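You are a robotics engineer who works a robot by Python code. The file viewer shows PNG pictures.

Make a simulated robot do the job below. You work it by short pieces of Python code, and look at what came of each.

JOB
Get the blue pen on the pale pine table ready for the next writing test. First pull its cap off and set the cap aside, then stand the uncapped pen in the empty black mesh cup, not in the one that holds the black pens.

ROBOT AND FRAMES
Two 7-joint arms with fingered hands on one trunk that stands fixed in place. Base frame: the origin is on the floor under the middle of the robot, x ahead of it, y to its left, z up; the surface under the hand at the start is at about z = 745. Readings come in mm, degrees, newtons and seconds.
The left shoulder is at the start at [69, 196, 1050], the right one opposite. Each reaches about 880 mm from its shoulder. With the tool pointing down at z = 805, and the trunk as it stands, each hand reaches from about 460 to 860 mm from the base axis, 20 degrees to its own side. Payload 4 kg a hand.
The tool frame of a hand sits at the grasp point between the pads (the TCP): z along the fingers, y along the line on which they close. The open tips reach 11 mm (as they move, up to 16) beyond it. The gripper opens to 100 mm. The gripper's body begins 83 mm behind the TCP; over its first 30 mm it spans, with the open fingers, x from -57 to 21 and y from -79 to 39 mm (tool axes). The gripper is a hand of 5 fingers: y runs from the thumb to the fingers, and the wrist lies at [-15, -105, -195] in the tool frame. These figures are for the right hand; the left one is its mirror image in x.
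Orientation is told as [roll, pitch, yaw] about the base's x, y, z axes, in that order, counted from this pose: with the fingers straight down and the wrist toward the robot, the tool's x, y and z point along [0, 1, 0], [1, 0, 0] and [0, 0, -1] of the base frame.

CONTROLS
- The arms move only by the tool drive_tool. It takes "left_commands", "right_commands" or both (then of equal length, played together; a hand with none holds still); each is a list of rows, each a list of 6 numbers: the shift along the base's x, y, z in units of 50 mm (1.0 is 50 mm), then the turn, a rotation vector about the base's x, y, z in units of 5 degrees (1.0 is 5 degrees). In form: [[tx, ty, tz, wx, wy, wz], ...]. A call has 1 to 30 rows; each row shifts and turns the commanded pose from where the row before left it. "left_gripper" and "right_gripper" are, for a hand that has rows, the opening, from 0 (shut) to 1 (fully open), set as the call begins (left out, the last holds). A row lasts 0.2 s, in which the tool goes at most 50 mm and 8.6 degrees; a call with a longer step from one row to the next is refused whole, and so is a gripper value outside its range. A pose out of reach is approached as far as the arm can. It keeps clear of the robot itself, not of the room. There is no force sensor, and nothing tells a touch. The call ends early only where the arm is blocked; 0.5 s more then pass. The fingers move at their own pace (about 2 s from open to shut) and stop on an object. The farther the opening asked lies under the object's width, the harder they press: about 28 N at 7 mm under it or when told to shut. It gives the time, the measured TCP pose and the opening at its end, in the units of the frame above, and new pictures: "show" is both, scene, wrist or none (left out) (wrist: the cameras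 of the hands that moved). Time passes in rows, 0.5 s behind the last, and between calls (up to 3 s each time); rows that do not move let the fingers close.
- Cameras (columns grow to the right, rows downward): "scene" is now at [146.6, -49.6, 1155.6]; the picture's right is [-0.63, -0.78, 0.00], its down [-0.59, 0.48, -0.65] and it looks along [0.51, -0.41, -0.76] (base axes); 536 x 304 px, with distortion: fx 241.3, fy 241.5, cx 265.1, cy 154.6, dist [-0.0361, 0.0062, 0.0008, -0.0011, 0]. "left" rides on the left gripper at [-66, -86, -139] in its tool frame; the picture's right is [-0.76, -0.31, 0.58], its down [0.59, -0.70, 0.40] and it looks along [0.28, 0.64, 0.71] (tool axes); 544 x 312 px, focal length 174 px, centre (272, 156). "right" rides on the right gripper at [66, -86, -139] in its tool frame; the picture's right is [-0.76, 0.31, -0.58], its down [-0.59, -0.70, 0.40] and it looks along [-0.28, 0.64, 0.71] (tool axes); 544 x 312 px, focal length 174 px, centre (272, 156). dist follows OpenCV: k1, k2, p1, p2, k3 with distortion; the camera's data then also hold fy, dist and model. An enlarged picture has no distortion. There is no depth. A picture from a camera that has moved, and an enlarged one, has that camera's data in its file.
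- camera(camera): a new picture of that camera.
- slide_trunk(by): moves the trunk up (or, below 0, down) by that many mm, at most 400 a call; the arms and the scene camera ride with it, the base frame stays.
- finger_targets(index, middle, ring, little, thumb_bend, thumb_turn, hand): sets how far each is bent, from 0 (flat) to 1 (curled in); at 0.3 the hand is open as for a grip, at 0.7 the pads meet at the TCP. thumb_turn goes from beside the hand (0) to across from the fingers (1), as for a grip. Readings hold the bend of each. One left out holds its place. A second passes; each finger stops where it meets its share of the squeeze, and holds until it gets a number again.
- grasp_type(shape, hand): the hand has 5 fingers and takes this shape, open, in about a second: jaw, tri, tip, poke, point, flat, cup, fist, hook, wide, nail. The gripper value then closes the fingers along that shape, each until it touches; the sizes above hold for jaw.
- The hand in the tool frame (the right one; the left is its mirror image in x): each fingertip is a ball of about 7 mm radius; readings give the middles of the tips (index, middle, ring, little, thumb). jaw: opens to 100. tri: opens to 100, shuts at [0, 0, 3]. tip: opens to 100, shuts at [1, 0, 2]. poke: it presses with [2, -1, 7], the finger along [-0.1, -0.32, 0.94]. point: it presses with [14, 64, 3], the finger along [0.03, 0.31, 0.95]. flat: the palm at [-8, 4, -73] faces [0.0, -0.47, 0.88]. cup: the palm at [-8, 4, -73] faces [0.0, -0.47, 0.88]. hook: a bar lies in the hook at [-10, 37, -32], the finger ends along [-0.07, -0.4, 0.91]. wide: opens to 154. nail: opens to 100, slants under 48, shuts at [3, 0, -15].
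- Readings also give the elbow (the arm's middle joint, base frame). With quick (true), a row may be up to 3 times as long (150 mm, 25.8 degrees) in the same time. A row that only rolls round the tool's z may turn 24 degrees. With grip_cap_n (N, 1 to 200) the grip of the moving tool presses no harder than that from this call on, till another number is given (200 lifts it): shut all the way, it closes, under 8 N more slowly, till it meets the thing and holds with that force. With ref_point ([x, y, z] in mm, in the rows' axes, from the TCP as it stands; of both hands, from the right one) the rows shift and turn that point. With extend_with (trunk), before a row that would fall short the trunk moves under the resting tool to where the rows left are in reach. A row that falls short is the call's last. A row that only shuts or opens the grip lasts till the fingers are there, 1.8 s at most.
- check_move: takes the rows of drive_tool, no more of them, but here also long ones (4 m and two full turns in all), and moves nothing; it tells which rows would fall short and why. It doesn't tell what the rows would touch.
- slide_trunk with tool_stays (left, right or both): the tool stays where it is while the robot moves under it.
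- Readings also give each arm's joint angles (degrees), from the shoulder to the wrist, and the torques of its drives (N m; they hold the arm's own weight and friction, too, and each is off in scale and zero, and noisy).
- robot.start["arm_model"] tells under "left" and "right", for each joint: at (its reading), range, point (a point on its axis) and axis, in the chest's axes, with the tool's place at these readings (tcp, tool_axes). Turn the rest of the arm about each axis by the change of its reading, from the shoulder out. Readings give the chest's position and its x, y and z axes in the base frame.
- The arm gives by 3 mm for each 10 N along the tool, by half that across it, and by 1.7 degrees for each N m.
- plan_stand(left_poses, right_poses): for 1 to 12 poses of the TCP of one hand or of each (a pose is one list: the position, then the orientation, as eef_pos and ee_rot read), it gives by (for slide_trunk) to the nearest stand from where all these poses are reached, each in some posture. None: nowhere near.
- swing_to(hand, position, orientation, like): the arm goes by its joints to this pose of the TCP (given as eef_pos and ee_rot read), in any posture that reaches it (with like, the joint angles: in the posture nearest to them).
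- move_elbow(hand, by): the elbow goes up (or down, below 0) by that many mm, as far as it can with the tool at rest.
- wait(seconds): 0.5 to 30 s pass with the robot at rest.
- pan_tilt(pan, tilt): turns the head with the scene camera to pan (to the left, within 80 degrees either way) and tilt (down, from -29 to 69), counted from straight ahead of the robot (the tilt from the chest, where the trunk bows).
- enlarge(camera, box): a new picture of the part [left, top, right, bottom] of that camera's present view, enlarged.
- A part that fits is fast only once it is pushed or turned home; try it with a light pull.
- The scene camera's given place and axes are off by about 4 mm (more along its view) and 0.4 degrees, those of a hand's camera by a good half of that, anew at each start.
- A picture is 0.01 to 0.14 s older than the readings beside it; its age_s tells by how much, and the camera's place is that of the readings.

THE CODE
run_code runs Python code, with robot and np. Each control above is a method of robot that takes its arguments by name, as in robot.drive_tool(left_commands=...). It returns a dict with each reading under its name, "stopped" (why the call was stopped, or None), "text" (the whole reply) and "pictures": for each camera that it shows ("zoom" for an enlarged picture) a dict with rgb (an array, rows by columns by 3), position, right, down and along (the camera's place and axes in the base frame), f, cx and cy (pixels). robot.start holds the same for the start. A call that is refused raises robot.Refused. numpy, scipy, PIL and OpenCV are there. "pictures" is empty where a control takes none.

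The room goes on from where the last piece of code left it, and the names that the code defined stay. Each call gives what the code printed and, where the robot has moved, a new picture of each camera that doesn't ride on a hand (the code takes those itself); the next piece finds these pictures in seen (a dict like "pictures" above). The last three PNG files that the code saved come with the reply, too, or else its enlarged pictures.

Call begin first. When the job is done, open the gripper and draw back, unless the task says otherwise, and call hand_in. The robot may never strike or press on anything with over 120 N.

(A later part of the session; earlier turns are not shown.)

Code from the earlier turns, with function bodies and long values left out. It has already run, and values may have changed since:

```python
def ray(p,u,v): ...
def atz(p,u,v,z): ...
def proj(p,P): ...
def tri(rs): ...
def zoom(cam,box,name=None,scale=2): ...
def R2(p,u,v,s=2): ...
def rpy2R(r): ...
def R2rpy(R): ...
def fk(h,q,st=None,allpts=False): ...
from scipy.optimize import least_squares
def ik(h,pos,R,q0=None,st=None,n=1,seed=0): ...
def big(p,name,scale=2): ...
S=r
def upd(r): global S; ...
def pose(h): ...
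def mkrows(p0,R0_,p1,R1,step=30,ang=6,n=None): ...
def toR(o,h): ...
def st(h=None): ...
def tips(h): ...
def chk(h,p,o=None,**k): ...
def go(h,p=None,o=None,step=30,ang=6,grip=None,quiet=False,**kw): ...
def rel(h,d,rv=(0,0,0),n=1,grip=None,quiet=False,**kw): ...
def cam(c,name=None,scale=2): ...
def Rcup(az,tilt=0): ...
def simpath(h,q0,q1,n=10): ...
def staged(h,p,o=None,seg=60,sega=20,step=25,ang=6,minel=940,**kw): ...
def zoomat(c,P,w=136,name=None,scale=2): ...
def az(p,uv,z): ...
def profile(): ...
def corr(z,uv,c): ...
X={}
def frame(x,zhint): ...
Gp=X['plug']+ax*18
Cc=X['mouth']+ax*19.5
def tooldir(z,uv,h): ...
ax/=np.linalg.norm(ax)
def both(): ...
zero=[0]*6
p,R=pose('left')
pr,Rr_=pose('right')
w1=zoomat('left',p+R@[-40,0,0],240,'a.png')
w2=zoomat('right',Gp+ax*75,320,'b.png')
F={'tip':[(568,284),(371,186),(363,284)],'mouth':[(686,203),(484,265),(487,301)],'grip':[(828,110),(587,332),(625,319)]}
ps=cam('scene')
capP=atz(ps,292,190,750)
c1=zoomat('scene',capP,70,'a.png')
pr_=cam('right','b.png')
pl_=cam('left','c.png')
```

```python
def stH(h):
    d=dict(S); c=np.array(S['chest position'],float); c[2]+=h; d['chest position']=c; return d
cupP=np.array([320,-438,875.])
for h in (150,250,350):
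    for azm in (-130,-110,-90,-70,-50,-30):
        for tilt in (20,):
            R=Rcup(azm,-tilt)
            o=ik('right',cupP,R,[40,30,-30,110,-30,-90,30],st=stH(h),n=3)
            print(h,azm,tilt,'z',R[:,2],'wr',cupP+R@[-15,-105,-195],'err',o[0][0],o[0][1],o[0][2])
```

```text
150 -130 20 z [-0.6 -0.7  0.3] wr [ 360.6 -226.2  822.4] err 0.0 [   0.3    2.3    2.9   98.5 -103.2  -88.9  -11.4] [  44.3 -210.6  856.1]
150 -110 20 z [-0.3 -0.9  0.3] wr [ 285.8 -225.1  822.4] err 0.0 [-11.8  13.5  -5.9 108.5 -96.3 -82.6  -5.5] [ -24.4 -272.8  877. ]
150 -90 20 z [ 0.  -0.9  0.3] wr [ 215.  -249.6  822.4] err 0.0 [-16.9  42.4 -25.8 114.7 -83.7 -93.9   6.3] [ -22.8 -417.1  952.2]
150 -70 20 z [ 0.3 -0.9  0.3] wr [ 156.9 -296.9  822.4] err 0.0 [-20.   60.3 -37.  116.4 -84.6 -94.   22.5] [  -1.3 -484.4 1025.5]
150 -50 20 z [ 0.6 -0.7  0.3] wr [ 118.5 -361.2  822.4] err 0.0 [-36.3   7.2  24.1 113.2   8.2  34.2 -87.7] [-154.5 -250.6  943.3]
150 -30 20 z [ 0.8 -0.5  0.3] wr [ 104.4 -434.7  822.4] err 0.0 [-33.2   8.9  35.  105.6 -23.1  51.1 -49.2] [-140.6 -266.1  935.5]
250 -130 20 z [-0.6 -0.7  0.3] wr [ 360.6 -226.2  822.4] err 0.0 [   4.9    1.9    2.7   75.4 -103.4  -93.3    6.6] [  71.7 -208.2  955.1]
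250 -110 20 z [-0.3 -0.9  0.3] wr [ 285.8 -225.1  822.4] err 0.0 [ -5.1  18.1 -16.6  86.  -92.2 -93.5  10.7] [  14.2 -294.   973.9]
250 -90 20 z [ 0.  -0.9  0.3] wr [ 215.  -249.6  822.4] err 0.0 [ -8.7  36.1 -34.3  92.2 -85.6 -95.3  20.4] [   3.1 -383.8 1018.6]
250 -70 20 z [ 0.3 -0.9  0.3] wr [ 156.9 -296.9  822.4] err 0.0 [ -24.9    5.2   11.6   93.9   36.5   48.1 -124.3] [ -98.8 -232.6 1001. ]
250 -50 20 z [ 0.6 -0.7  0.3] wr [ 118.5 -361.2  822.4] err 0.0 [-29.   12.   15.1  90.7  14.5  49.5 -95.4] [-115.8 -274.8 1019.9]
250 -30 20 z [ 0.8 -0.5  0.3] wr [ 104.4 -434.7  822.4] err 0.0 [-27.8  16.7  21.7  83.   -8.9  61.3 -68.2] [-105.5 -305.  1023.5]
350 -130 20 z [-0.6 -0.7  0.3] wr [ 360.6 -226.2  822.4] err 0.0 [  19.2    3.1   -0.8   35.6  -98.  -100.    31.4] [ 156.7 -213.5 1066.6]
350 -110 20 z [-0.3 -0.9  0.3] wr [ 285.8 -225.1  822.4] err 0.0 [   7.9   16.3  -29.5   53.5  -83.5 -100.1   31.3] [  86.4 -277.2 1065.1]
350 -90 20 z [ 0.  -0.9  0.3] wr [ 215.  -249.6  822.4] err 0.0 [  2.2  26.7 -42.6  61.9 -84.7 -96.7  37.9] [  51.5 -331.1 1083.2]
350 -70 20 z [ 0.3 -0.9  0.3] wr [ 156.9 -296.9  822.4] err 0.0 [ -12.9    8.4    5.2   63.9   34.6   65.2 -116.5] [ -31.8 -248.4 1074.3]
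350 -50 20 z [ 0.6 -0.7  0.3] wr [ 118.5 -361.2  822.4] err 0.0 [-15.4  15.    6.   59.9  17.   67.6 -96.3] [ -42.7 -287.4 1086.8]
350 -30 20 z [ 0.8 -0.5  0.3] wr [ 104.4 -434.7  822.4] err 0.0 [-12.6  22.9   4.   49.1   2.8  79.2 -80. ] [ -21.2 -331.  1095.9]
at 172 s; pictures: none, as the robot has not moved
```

```python
for h in (200,300):
    for azm in (-130,-110,-90,-70,-50,-30):
        for tilt in (18,):
            R=Rcup(azm,tilt)
            o=ik('right',cupP,R,[20,30,-30,100,-60,-90,10],st=stH(h),n=1)
            print(h,azm,tilt,'z',R[:,2],'wr',cupP+R@[-15,-105,-195],'cam',cupP+R@[66,-86,-139],'err',o[0][0],o[0][1],o[0][2])
```

```text
200 -130 18 z [-0.6 -0.7 -0.3] wr [ 355.8 -232.   949.5] cam [ 352.2 -265.8  855.2] err 0.0 [ -0.   -0.1   6.3 112.9 -74.1 -89.1  -3. ] [  42.1 -198.   906. ]
200 -110 18 z [-0.3 -0.9 -0.3] wr [ 283.2 -232.2  949.5] cam [ 291.4 -265.2  855.2] err 0.0 [-13.3   8.8   1.2 122.8 -64.4 -78.5  -2.3] [ -34.  -248.4  925. ]
200 -90 18 z [ 0.  -1.  -0.3] wr [ 215.  -257.2  949.5] cam [ 234.  -285.4  855.2] err 0.0 [-19.   52.7 -23.3 129.2 -47.  -93.   24.9] [ -10.2 -461.1 1044.9]
200 -70 18 z [ 0.3 -0.9 -0.3] wr [ 159.5 -304.   949.5] cam [ 187.  -324.   855.2] err 0.0 [-18.9  75.7 -40.2 130.7 -50.4 -87.1  44.9] [  40.4 -523.3 1147.3]
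200 -50 18 z [ 0.6 -0.7 -0.3] wr [ 123.3 -367.   949.5] cam [ 156.  -376.4  855.2] err 0.0 [ -2.   88.9 -68.  127.  -65.6 -77.8  60.8] [  73.5 -538.2 1213.3]
200 -30 18 z [ 0.8 -0.5 -0.3] wr [ 110.9 -438.5  949.5] cam [ 144.9 -436.2  855.2] err 0.0 [ -0.3  95.1 -73.4 118.9 -87.7 -68.   76.3] [  78.  -540.  1249.5]
300 -130 18 z [-0.6 -0.7 -0.3] wr [ 355.8 -232.   949.5] cam [ 352.2 -265.8  855.2] err 0.0 [  0.1   1.9   4.1  94.5 -73.4 -86.6  15.1] [  43.2 -208.9 1006.1]
300 -110 18 z [-0.3 -0.9 -0.3] wr [ 283.2 -232.2  949.5] cam [ 291.4 -265.2  855.2] err 0.0 [-11.1  17.8  -9.4 104.  -63.5 -82.7  19.2] [ -18.  -295.6 1031.5]
300 -90 18 z [ 0.  -1.  -0.3] wr [ 215.  -257.2  949.5] cam [ 234.  -285.4  855.2] err 0.0 [-17.7  38.5 -22.9 109.7 -57.8 -79.2  30.6] [ -32.  -399.9 1091.2]
300 -70 18 z [ 0.3 -0.9 -0.3] wr [ 159.5 -304.   949.5] cam [ 187.  -324.   855.2] err 0.0 [-15.6  59.6 -41.8 111.1 -59.8 -76.7  47.4] [   8.8 -481.4 1166.9]
300 -50 18 z [ 0.6 -0.7 -0.3] wr [ 123.3 -367.   949.5] cam [ 156.  -376.4  855.2] err 0.0 [ -9.9  71.8 -57.4 107.8 -72.9 -70.1  62.8] [  40.9 -513.5 1219.9]
300 -30 18 z [ 0.8 -0.5 -0.3] wr [ 110.9 -438.5  949.5] cam [ 144.9 -436.2  855.2] err 0.0 [ -3.9  78.1 -67.5 100.3 -93.6 -63.9  79.2] [  57.8 -525.5 1251.1]
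at 172 s; pictures: none, as the robot has not moved
```

```python
def penview(name):
    pr,Rr_=pose('right'); return zoom('right',[130,80,330,215],name)
staged('right',[570,-170,880],None,step=15)
r=upd(robot.slide_trunk(by=130,tool_stays='right')); st(); print(S['chest position'],S['chest axes'])
staged('right',[510,-280,890],None,step=15)
penview('a.png');
```

```text
right [571.0, -170.3, 882.0] [2.5, 4.7, -10.6] open 3.5 tri q [88.3, 49.5, -70.3, 113.9, 57.6, -90.6, 70.7] elb [309.3, -438.9, 1012.0]
left [638.1, 89.8, 988.7] [3.7, -41.7, -7.8] open 0.1 tri q [29.2, 14.1, -24.5, 113.1, -8.7, -57.4, 26.3] elb [206.3, 267.2, 890.7]
right [571.8, -169.6, 880.7] [2.3, 5.0, -10.6] open 3.9 tri q [73.8, 46.9, -80.1, 104.9, 46.0, -75.4, 72.6] elb [282.2, -423.8, 1097.3]
[21.3, 0.6, 1183.4] [[0.9976, -0.0002, -0.0689], [0.0002, 1.0, 0.0], [0.0689, 0.0, 0.9976]]
right [510.4, -280.0, 891.1] [2.3, 4.9, -10.6] open 4.9 tri q [69.9, 67.7, -77.1, 116.5, 49.7, -68.4, 66.2] elb [190.6, -501.8, 1123.2]
at 180 s; pictures: scene, a.png
```

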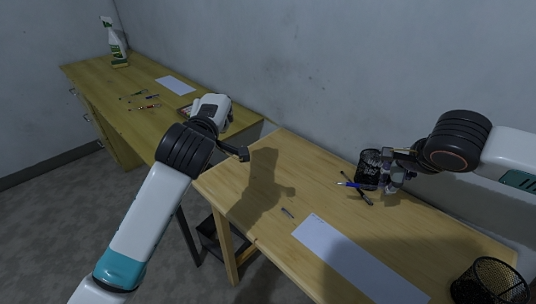

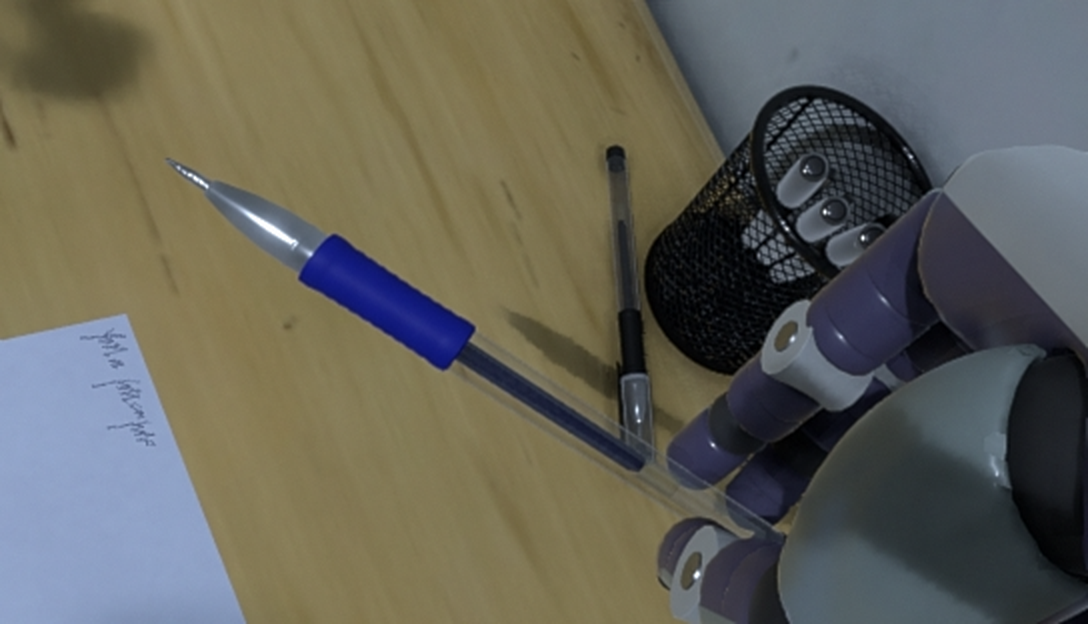

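```python
A=az(c1,(440,240),751);B=az(c1,(593,376),751); print(A,B)
A2=az(pr_,(405,486),751);B2=az(pr_,(418,553),751); print(A2,B2)
u=(A-B)/np.linalg.norm(A-B); yawC=np.degrees(np.arctan2(u[1],u[0]))-90; print(yawC)
Gc=(A+B+A2+B2)/4
staged('left',[570,20,900],[0,-10,-40],minel=800)
upd(robot.grasp_type(shape='nail',hand='left')); rel('left',[0,0,0],grip=0.26,quiet=True)
staged('left',[Gc[0],Gc[1],775],[0,0,yawC],minel=850); tips('left')
y2=zoomat('left',Gc,120,'a.png'); zoomat('scene',Gc,70,'b.png'); print(S['right_opening'])
```

```text
[556.1 -47.7 751. ] [529.1 -68.5 751. ]
[561.1 -47.9 751. ] [529.4 -69.2 751. ]
-52.39925329247703
left [568.3, 18.8, 901.5] [-0.1, -10.0, -39.8] open 0.1 tri q [40.4, 21.1, -34.3, 104.8, 38.6, -73.6, 4.0] elb [255.2, 305.2, 934.0]
left [544.6, -58.6, 775.5] [0.2, 0.0, -52.5] open 25.8 nail q [40.2, 11.8, -46.1, 86.3, 38.4, -67.1, -7.7] elb [258.1, 245.9, 923.1]
left tips [[-2.2, 20.2, -14.0], [9.2, -11.9, -32.0], [23.3, -16.8, -40.8], [33.1, -15.5, -49.1], [-1.5, -21.5, -15.2]] bend [0.71, 0.91, 0.94, 0.96, 0.48, 1.0]
4.9
at 189 s; pictures: scene, a.png, b.png
```

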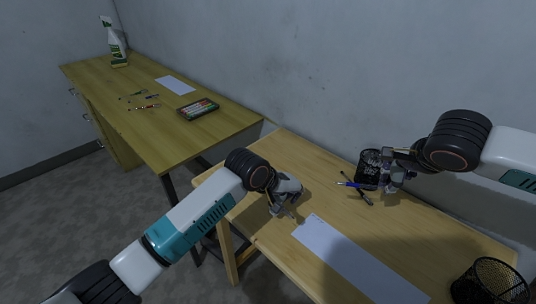

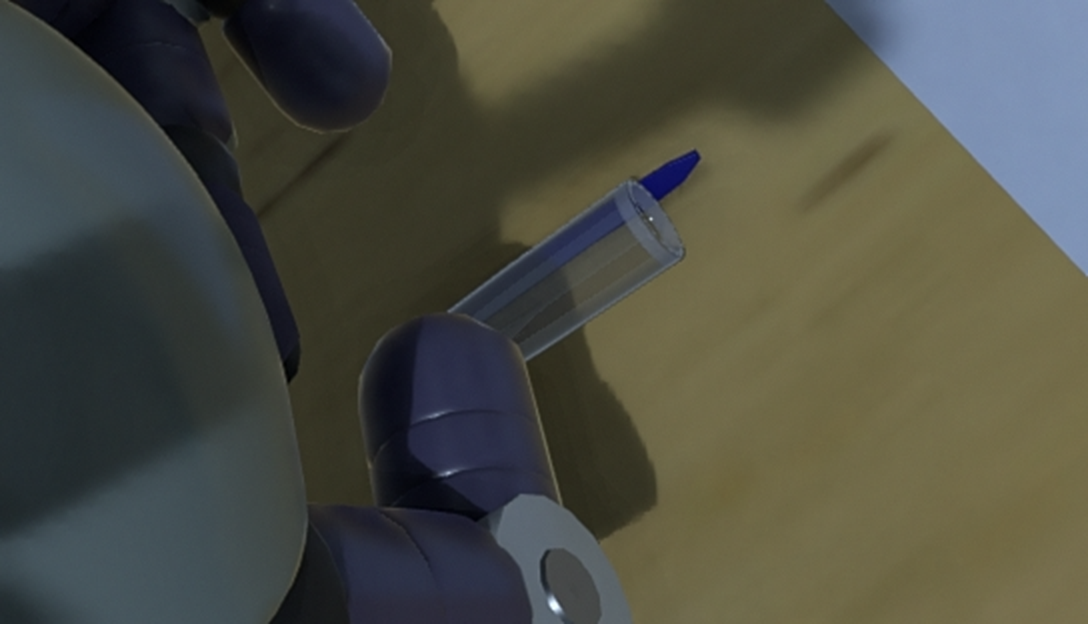

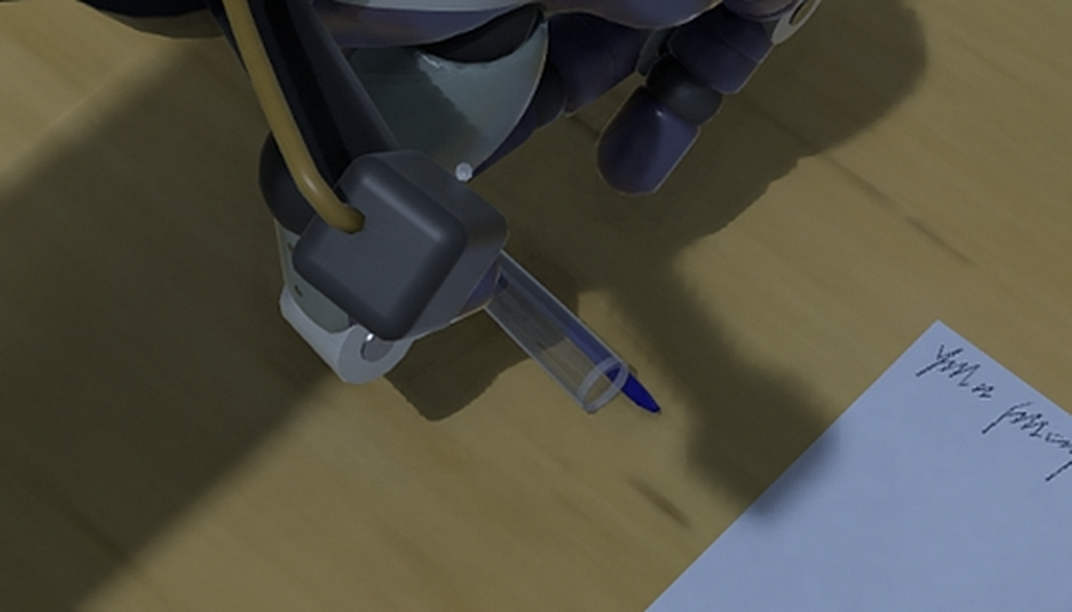

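```python
def azc(z,uv,c,zz):
    o,d=corr(z,uv,c); return o+d*(zz-o[2])/d[2]
M=azc(y2,(656,220),'left',751); N=azc(y2,(490,335),'left',751)
u=(N-M)/np.linalg.norm(N-M); yawC=np.degrees(np.arctan2(u[1],u[0]))-90; print(M,N,yawC)
Gc=M+u*19; Rg=rpy2R([0,0,yawC]); tcp=Gc-Rg@[-3,-1.2,0]; print(Gc,tcp)
go('left',[tcp[0],tcp[1],746],Rg,step=8)
print(S['left_joint torques'])
for i in range(4):
    rel('left',[0,0,-1.6],quiet=True); print(S['left_eef_pos'],S['left_ee_rot'],S['left_joint torques'])
zoomat('left',Gc,110,'a.png'); zoomat('scene',Gc,60,'b.png');
```

```text
[534.4 -70.  751. ] [554.8 -54.  751. ] -51.85189315286222
[549.4 -58.3 751. ] [552.5 -57.4 751. ]
left [551.9, -56.9, 746.4] [-0.3, 0.5, -52.0] open 25.8 nail q [39.6, 10.7, -46.4, 80.7, 38.6, -63.0, -10.0] elb [257.1, 238.3, 916.5]
[13.9, -1.69, 3.94, 6.94, 0.27, 0.69, 0.13]
[552.2, -57.9, 744.4] [-0.3, 0.2, -51.9] [14.75, -2.11, 4.46, 6.61, 0.3, 0.69, 0.03]
[552.8, -56.9, 743.8] [-0.3, 0.2, -51.9] [13.47, -2.35, 4.48, 7.45, 0.34, 0.62, 0.14]
[551.7, -55.9, 741.6] [-0.3, 0.3, -52.0] [13.97, -1.69, 4.17, 6.99, 0.3, 0.7, 0.06]
[551.8, -56.4, 739.3] [-0.3, 0.3, -52.0] [13.95, -2.07, 3.96, 7.32, 0.32, 0.68, 0.11]
at 193 s; pictures: scene, a.png, b.png
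```

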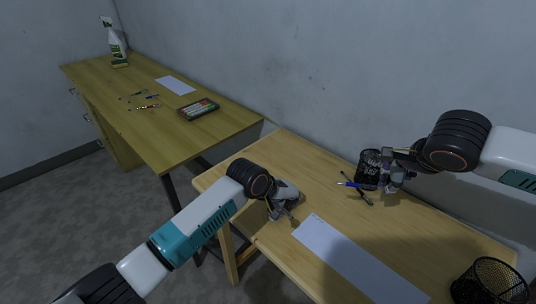

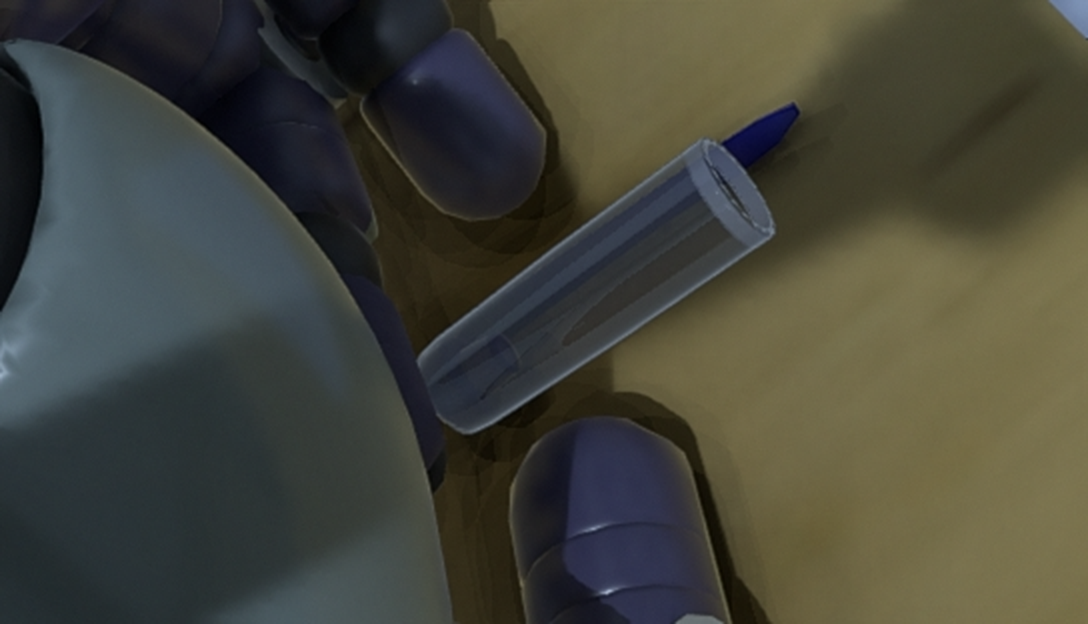

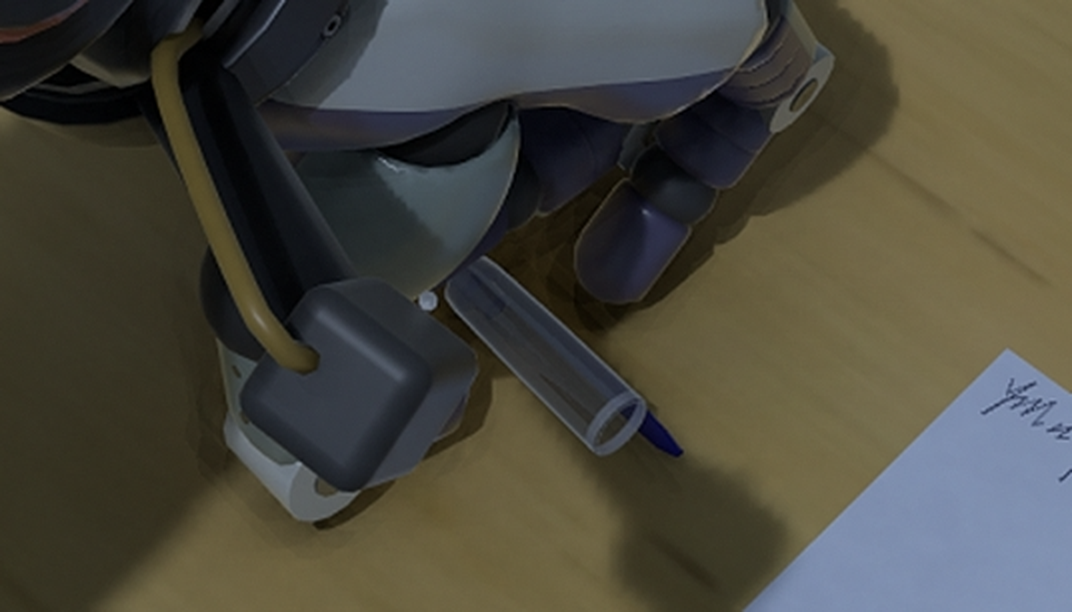

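```python
rel('left',-u*4,quiet=True)
for i in range(3):
    rel('left',[0,0,-1.8],quiet=True); print(S['left_eef_pos'],S['left_ee_rot'],S['left_joint torques'])
rel('left',[0,0,0],grip=0.0,grip_cap_n=5); rel('left',[0,0,0],n=3); tips('left')
zoomat('left',Gc,110,'a.png')
if S['left_opening']>4:
    rel('left',[0,0,15],n=3); tips('left')
p,R=pose('left')
zoomat('left',p+R@[-3,0,-12],110,'b.png'); zoomat('scene',Gc,60,'c.png');
```

```text
[549.5, -60.7, 739.6] [-0.3, 0.2, -51.8] [12.4, -1.09, 3.16, 7.02, 0.45, 0.22, 0.13]
[549.2, -58.9, 738.0] [-0.2, -0.1, -51.8] [11.68, -0.62, 3.31, 5.43, 0.21, -0.11, 0.03]
[549.3, -59.4, 737.8] [-0.3, -0.3, -52.0] [9.28, -0.59, 2.37, 4.6, 0.2, -0.35, 0.02]
left [548.3, -60.7, 737.9] [-0.4, 0.0, -51.8] open 10.6 nail q [38.8, 10.5, -46.6, 80.1, 38.1, -61.6, -10.2] elb [253.0, 236.7, 915.4]
left [548.0, -60.8, 737.8] [-0.4, 0.0, -51.8] open 5.3 nail q [38.8, 10.5, -46.6, 80.0, 38.1, -61.6, -10.3] elb [253.0, 236.7, 915.4]
left tips [[-3.8, 9.5, -15.9], [8.4, -15.9, -43.6], [22.9, -18.6, -49.0], [31.8, -18.1, -59.1], [-3.3, -11.3, -16.3]] bend [0.77, 0.98, 0.99, 1.0, 0.47, 1.0]
left [548.3, -59.2, 747.9] [-0.3, 0.1, -51.9] open 4.7 nail q [39.3, 10.8, -46.4, 81.9, 38.1, -63.6, -9.3] elb [254.5, 237.8, 914.3]
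left tips [[-4.4, 9.9, -14.8], [8.1, -16.1, -44.7], [23.0, -18.4, -52.2], [32.5, -17.6, -59.4], [-3.3, -11.3, -16.3]] bend [0.76, 0.99, 1.0, 1.0, 0.47, 1.0]
at 198 s; pictures: scene, a.png, b.png, c.png
```

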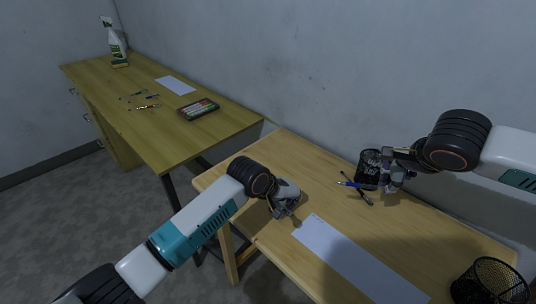

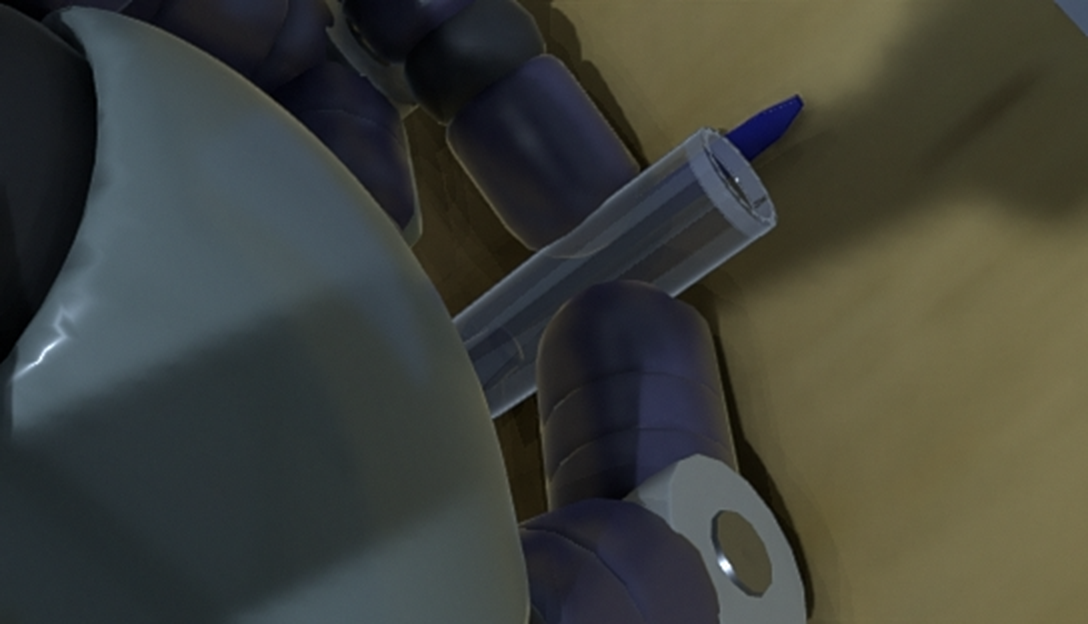

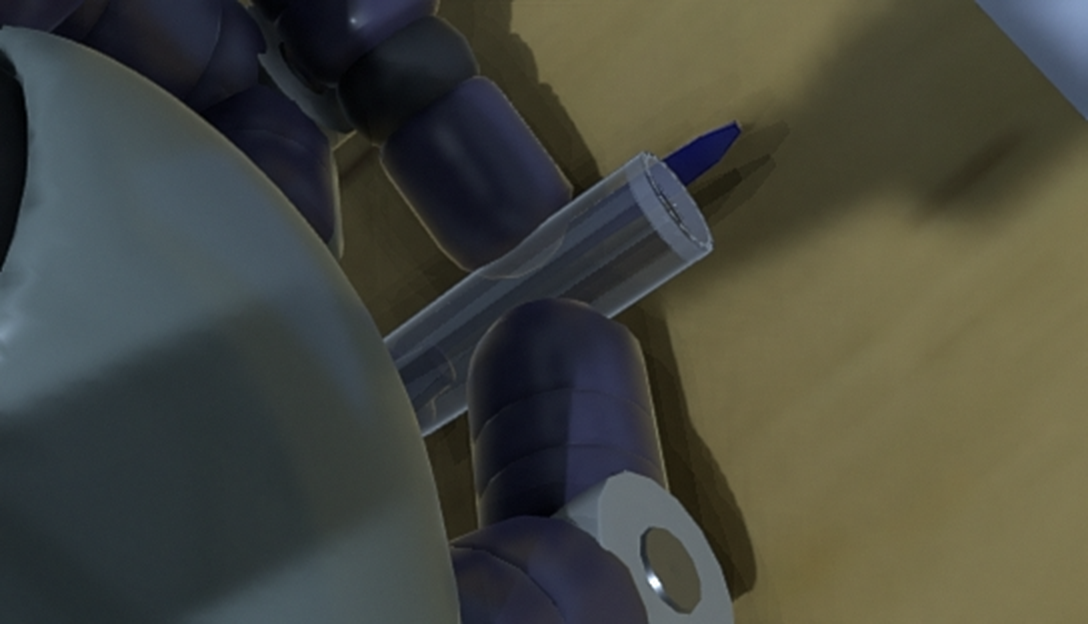

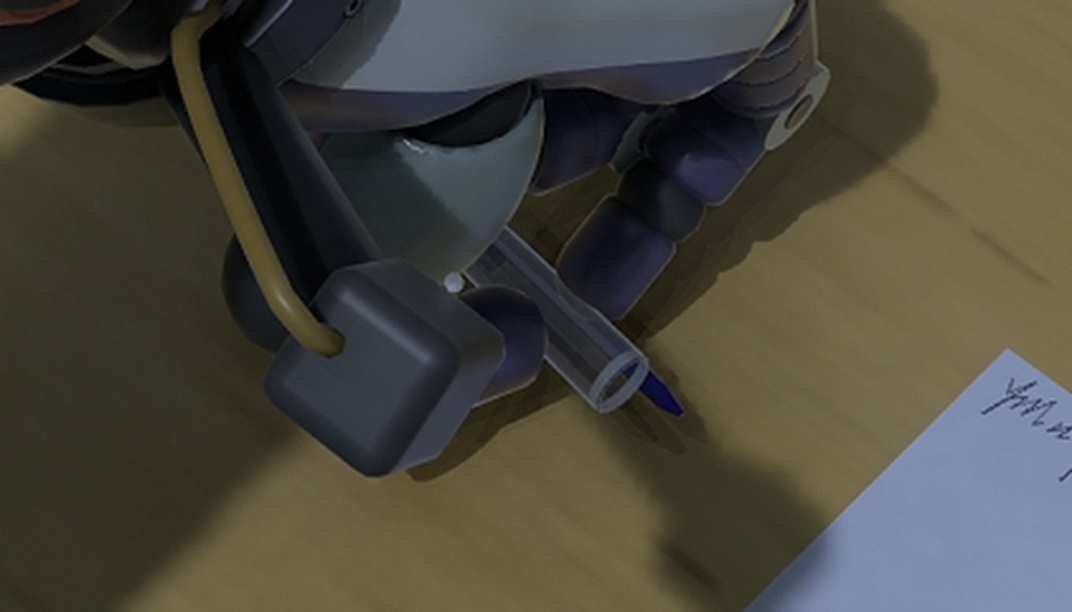

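```python
rel('left',[0,0,16],n=2,quiet=True)
rel('left',[105,55,0],n=10); tips('left')
p,R=pose('left'); zoomat('left',p+R@[-3,0,-12],110,'a.png')
rel('left',[0,0,-21],n=4); print(S['left_joint torques'])
for i in range(2):
    rel('left',[0,0,-1.8],quiet=True); print(S['left_eef_pos'],S['left_opening'],S['left_joint torques'])
p,R=pose('left'); zoomat('left',p+R@[-3,0,-12],110,'b.png'); zoomat('scene',p+R@[-3,0,-12],60,'c.png');
```

```text
left [654.2, -4.8, 766.0] [-0.3, 0.1, -51.9] open 4.7 nail q [52.5, 7.5, -41.4, 55.6, 50.9, -59.5, -28.2] elb [310.2, 220.9, 971.2]
left tips [[-4.4, 9.9, -14.8], [7.7, -15.5, -46.3], [23.0, -18.4, -52.2], [32.0, -18.3, -60.6], [-2.5, -10.5, -15.7]] bend [0.76, 1.0, 1.0, 1.0, 0.47, 1.0]
left [653.6, -3.6, 744.6] [-0.3, 0.0, -51.9] open 4.7 nail q [51.9, 6.5, -41.3, 52.1, 51.3, -56.8, -30.8] elb [308.4, 214.5, 968.6]
[16.87, -0.84, 3.78, 6.64, 0.44, 0.55, 0.0]
[653.8, -3.9, 743.0] 4.7 [17.72, -1.5, 3.82, 6.87, 0.52, 0.62, 0.09]
[653.3, -4.6, 739.7] 4.7 [18.31, -1.09, 3.77, 6.99, 0.54, 0.51, 0.23]
at 204 s; pictures: scene, a.png, b.png, c.png
```

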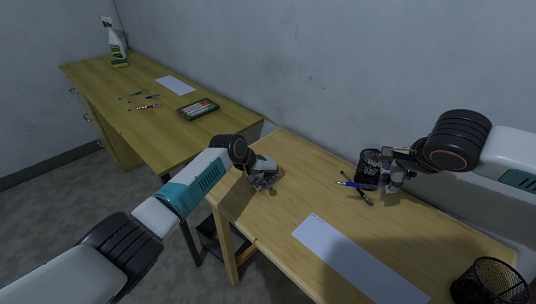

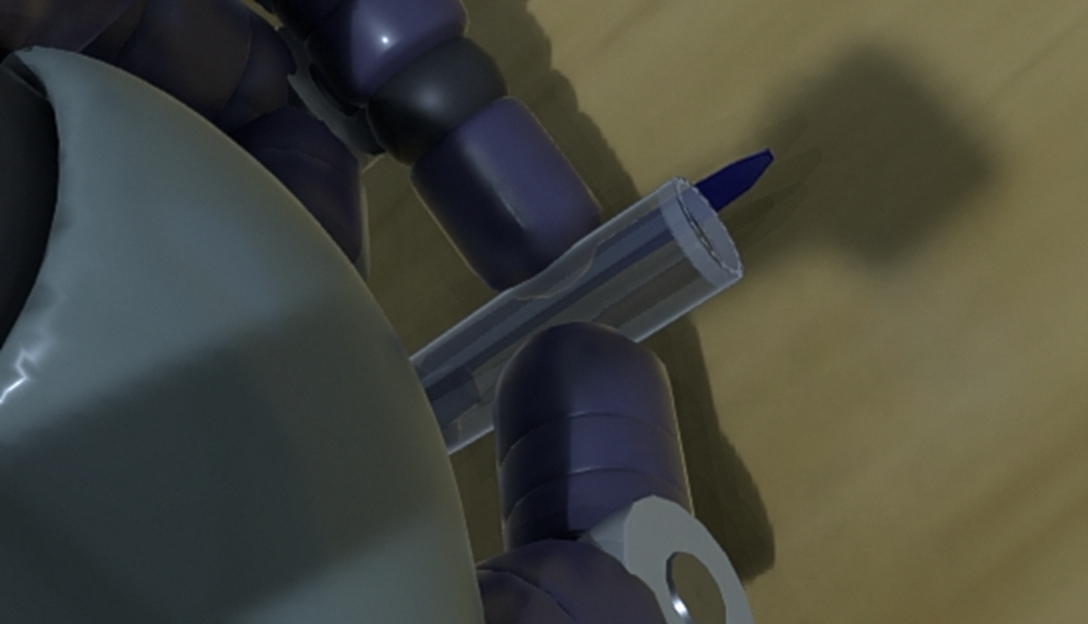

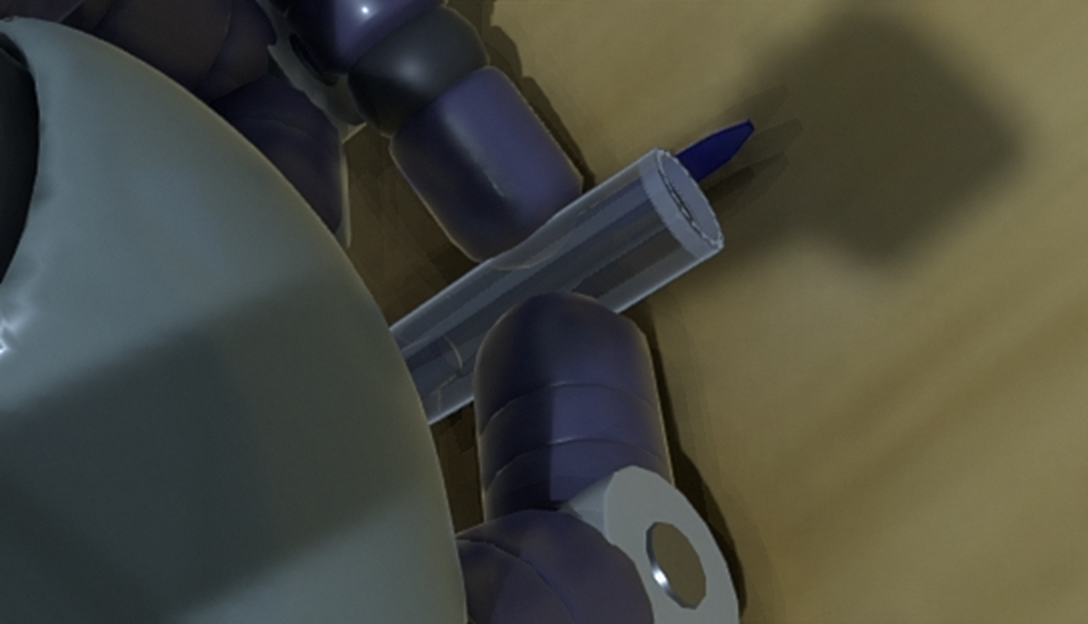

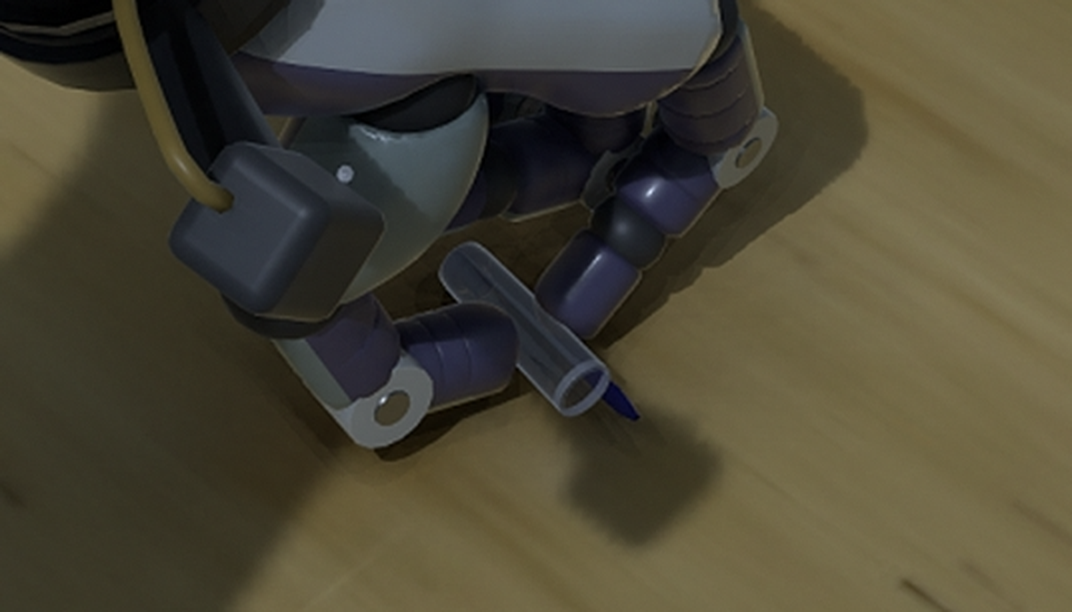

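```python
rel('left',[0,0,-1.8],quiet=True); print(S['left_eef_pos'],S['left_opening'],S['left_joint torques'])
rel('left',[0,0,0],grip=0.25); rel('left',[0,0,0],n=2,quiet=True)
capF=pose('left')[0]+np.array([0,0,12.])
rel('left',[0,0,50],n=4)
zoomat('left',capF,140,'a.png')
staged('left',[560,230,930],[0,-20,-20],minel=800)
zoomat('scene',capF,70,'b.png'); penview('c.png'); print(S['right_opening'])
```

```text
[653.5, -4.5, 738.1] 4.7 [17.82, -0.96, 4.19, 6.72, 0.56, 0.67, 0.13]
left [653.4, -4.7, 738.3] [-0.3, 0.0, -51.9] open 26.3 nail q [51.7, 6.2, -41.3, 51.1, 51.4, -56.1, -31.4] elb [310.1, 215.6, 966.1]
left [653.5, -3.8, 788.9] [-0.3, 0.1, -51.9] open 25.4 nail q [53.2, 8.4, -40.9, 59.2, 50.4, -62.5, -25.9] elb [314.4, 230.6, 974.2]
left [561.1, 228.2, 929.2] [-0.2, -19.9, -19.9] open 25.4 nail q [22.0, 42.3, -12.0, 116.9, 42.0, -61.9, 10.2] elb [147.9, 420.9, 945.8]
4.9
at 214 s; pictures: scene, a.png, b.png, c.png
```

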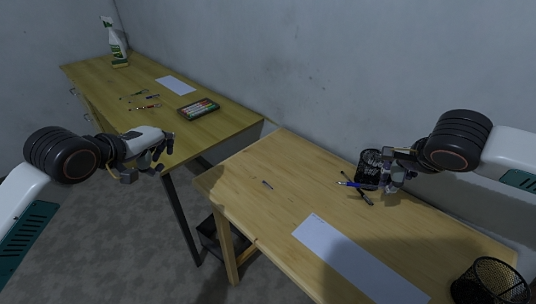

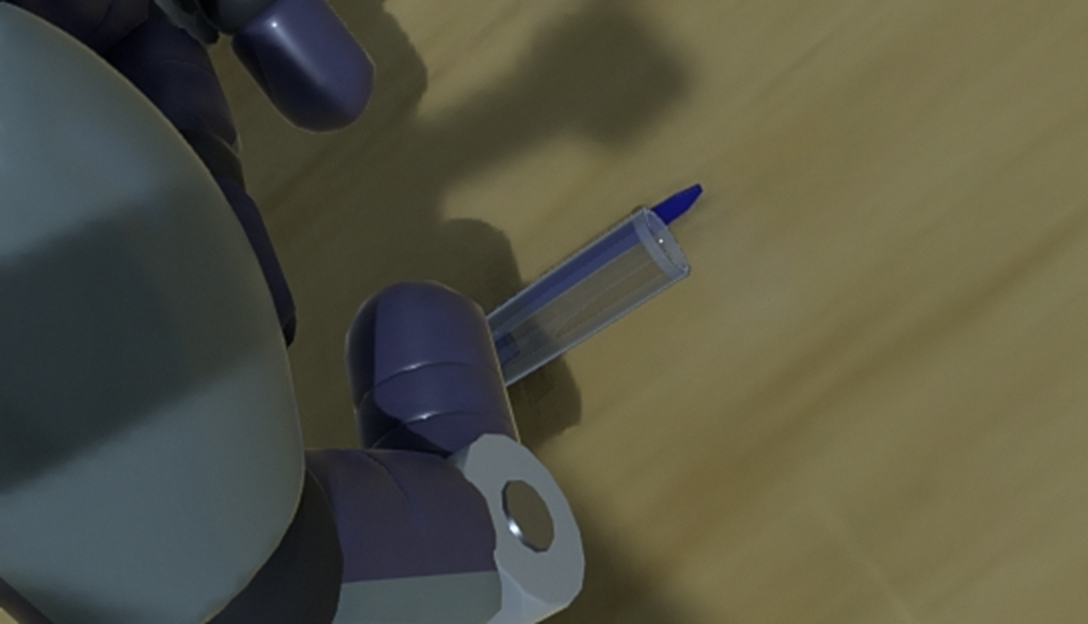

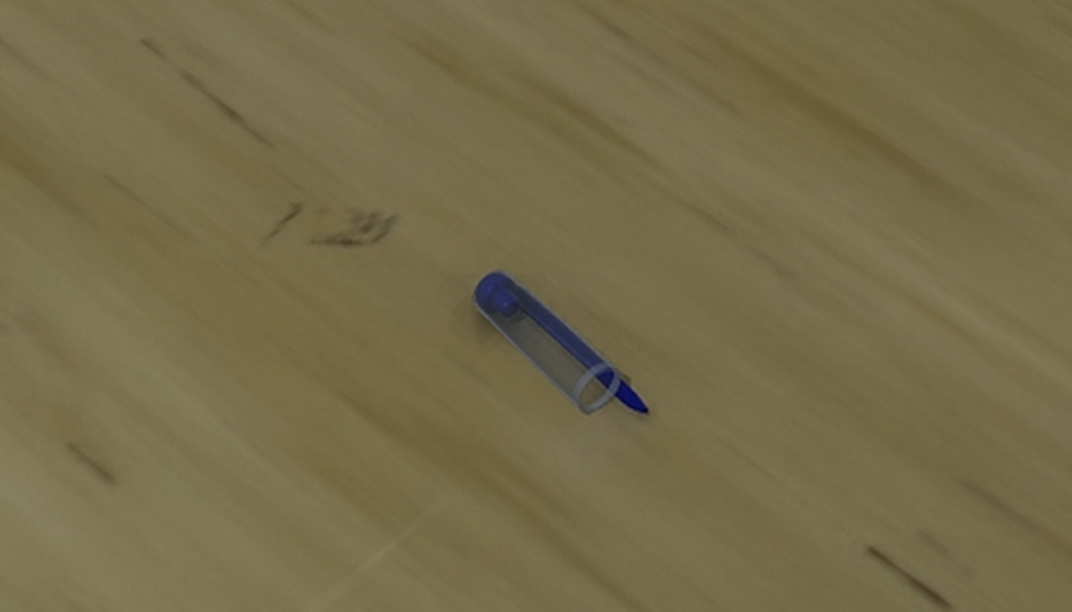

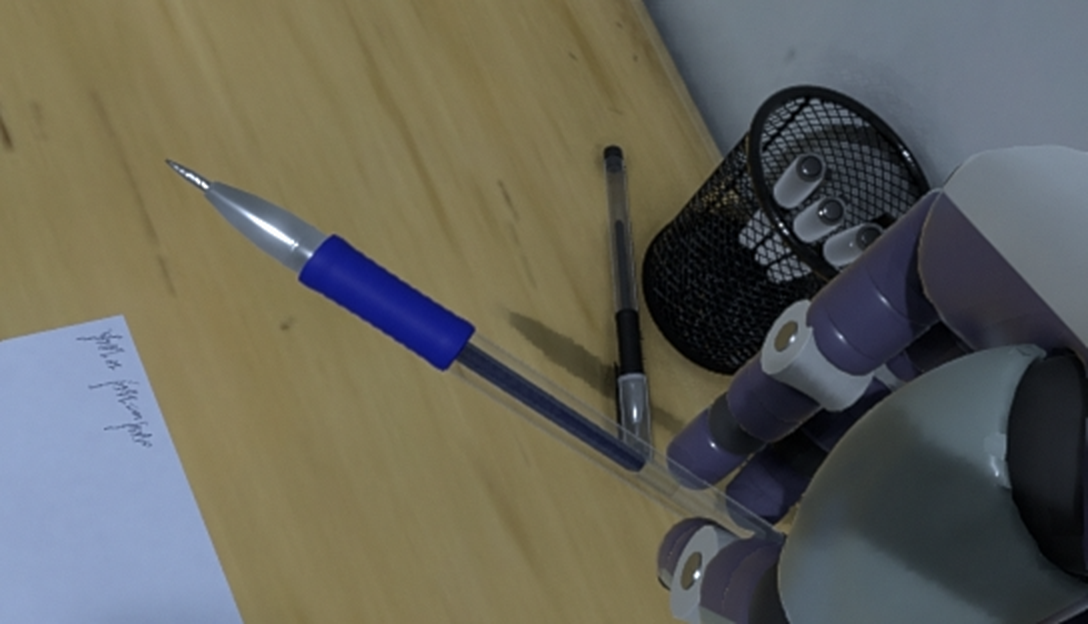

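```python
r=upd(robot.slide_trunk(by=150,tool_stays='right')); st(); print(S['chest position'],S['chest axes'])
r=upd(robot.pan_tilt(pan=-45,tilt=50))
Rc=Rcup(-100,16)
for P in ([470,-310,1000],[330,-470,1000],[322,-450,870]):
    print(ik('right',np.array(P,float),Rc,[10,40,-30,110,-40,-90,30])[0])
chk('right',[470,-310,1000],Rc)
k1=zoomat('scene',[320,-438,800],150,'a.png')
```

```text
left [559.2, 228.4, 1078.2] [-0.1, -20.2, -19.9] open 25.4 nail q [22.8, 46.1, -18.0, 113.8, 42.9, -57.3, 13.3] elb [142.4, 438.0, 1117.9]
right [510.8, -280.0, 890.8] [2.3, 5.0, -10.5] open 4.9 tri q [57.0, 58.6, -86.6, 100.1, 35.1, -52.3, 73.1] elb [196.1, -474.7, 1219.8]
[4.7, -0.0, 1332.5] [[0.9999, 0.0002, -0.0148], [-0.0002, 1.0, 0.0001], [0.0148, 0.0, 0.9999]]
(np.float64(0.0), array([ 13.2,  13. , -27.2, 101.3, -60.5, -95.3,  -5.4]), array([ 123. , -259.7, 1008.7]))
(np.float64(0.0), array([-17.2,  37.3,  -9. , 124.7, -45.7, -90. ,   3.6]), array([ -32.8, -400. , 1060.8]))
(np.float64(0.0), array([-11.4,  38. , -28.4, 103.2, -50.2, -89.9,  26.6]), array([  -8.7, -395.9, 1053.8]))
every row is in reach
right fingertips at the last pose, as now bent (base frame): [[479.0, -312.0, 991.0], [479.0, -317.0, 1007.0], [460.0, -261.0, 1037.0], [463.0, -256.0, 1048.0], [459.0, -311.0, 999.0]]
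at 218 s; pictures: scene, a.png
```

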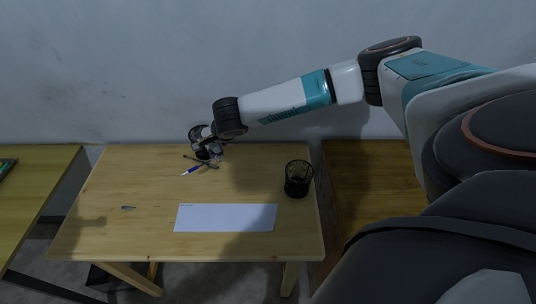

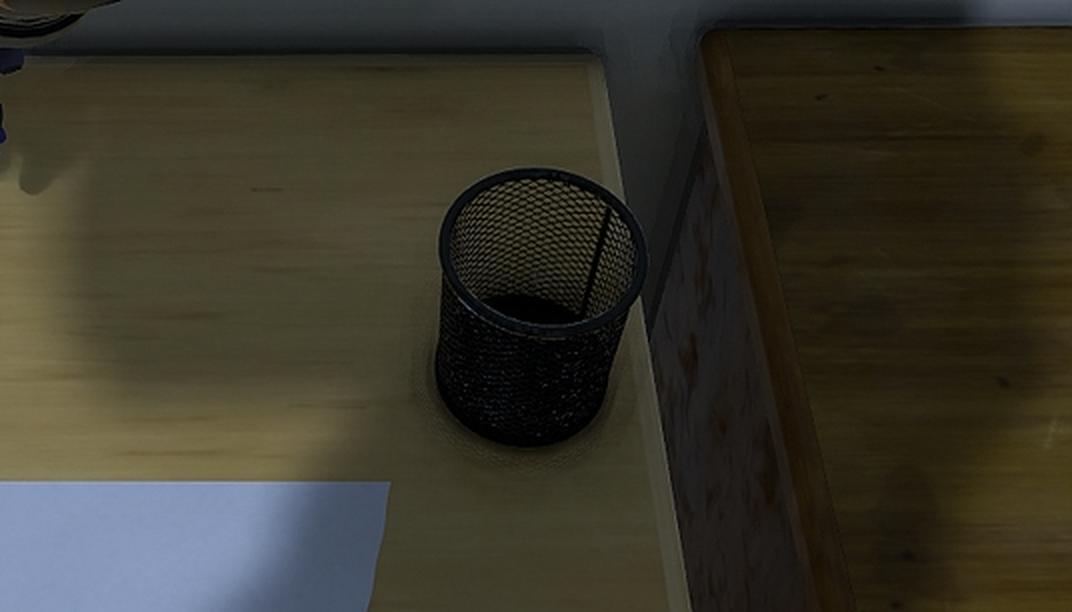

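```python
rim=[(445,245),(535,173),(642,258),(550,332),(470,195),(612,198),(612,315),(475,303)]
base=[(436,372),(522,446),(606,388),(465,426),(580,427)]
def res(v):
    cx,cy,zr,r1,r0=v
    return [np.linalg.norm(az(k1,q,zr)[:2]-[cx,cy])-r1 for q in rim]+[np.linalg.norm(az(k1,q,747)[:2]-[cx,cy])-r0 for q in base]
f=least_squares(res,[320,-438,845,44,38]); print(f.x,np.array(f.fun))
staged('right',[490,-290,960],[-20,5,-10],step=15,ang=4,minel=980)
staged('right',[450,-330,1000],Rc,step=15,ang=4,minel=980)
penview('a.png'); cam('right','b.png');
```

```text
[ 320.4 -437.5  844.9   42.3   40.1] [-0.  -0.3 -0.2  0.2 -0.4  0.8  0.2 -0.3  0.1 -0.   0.3  0.8 -1.1]
right [491.1, -290.0, 960.8] [-20.0, 4.8, -10.2] open 3.6 tri q [65.2, 55.9, -88.3, 110.7, 32.0, -82.1, 66.6] elb [221.5, -463.6, 1240.0]
right [450.2, -330.7, 1000.3] [-73.9, 0.0, -9.8] open 4.2 tri q [88.4, 29.6, -136.7, 105.9, 34.6, -115.2, 74.6] elb [332.4, -345.2, 1298.0]
at 225 s; pictures: scene, a.png, b.png
```

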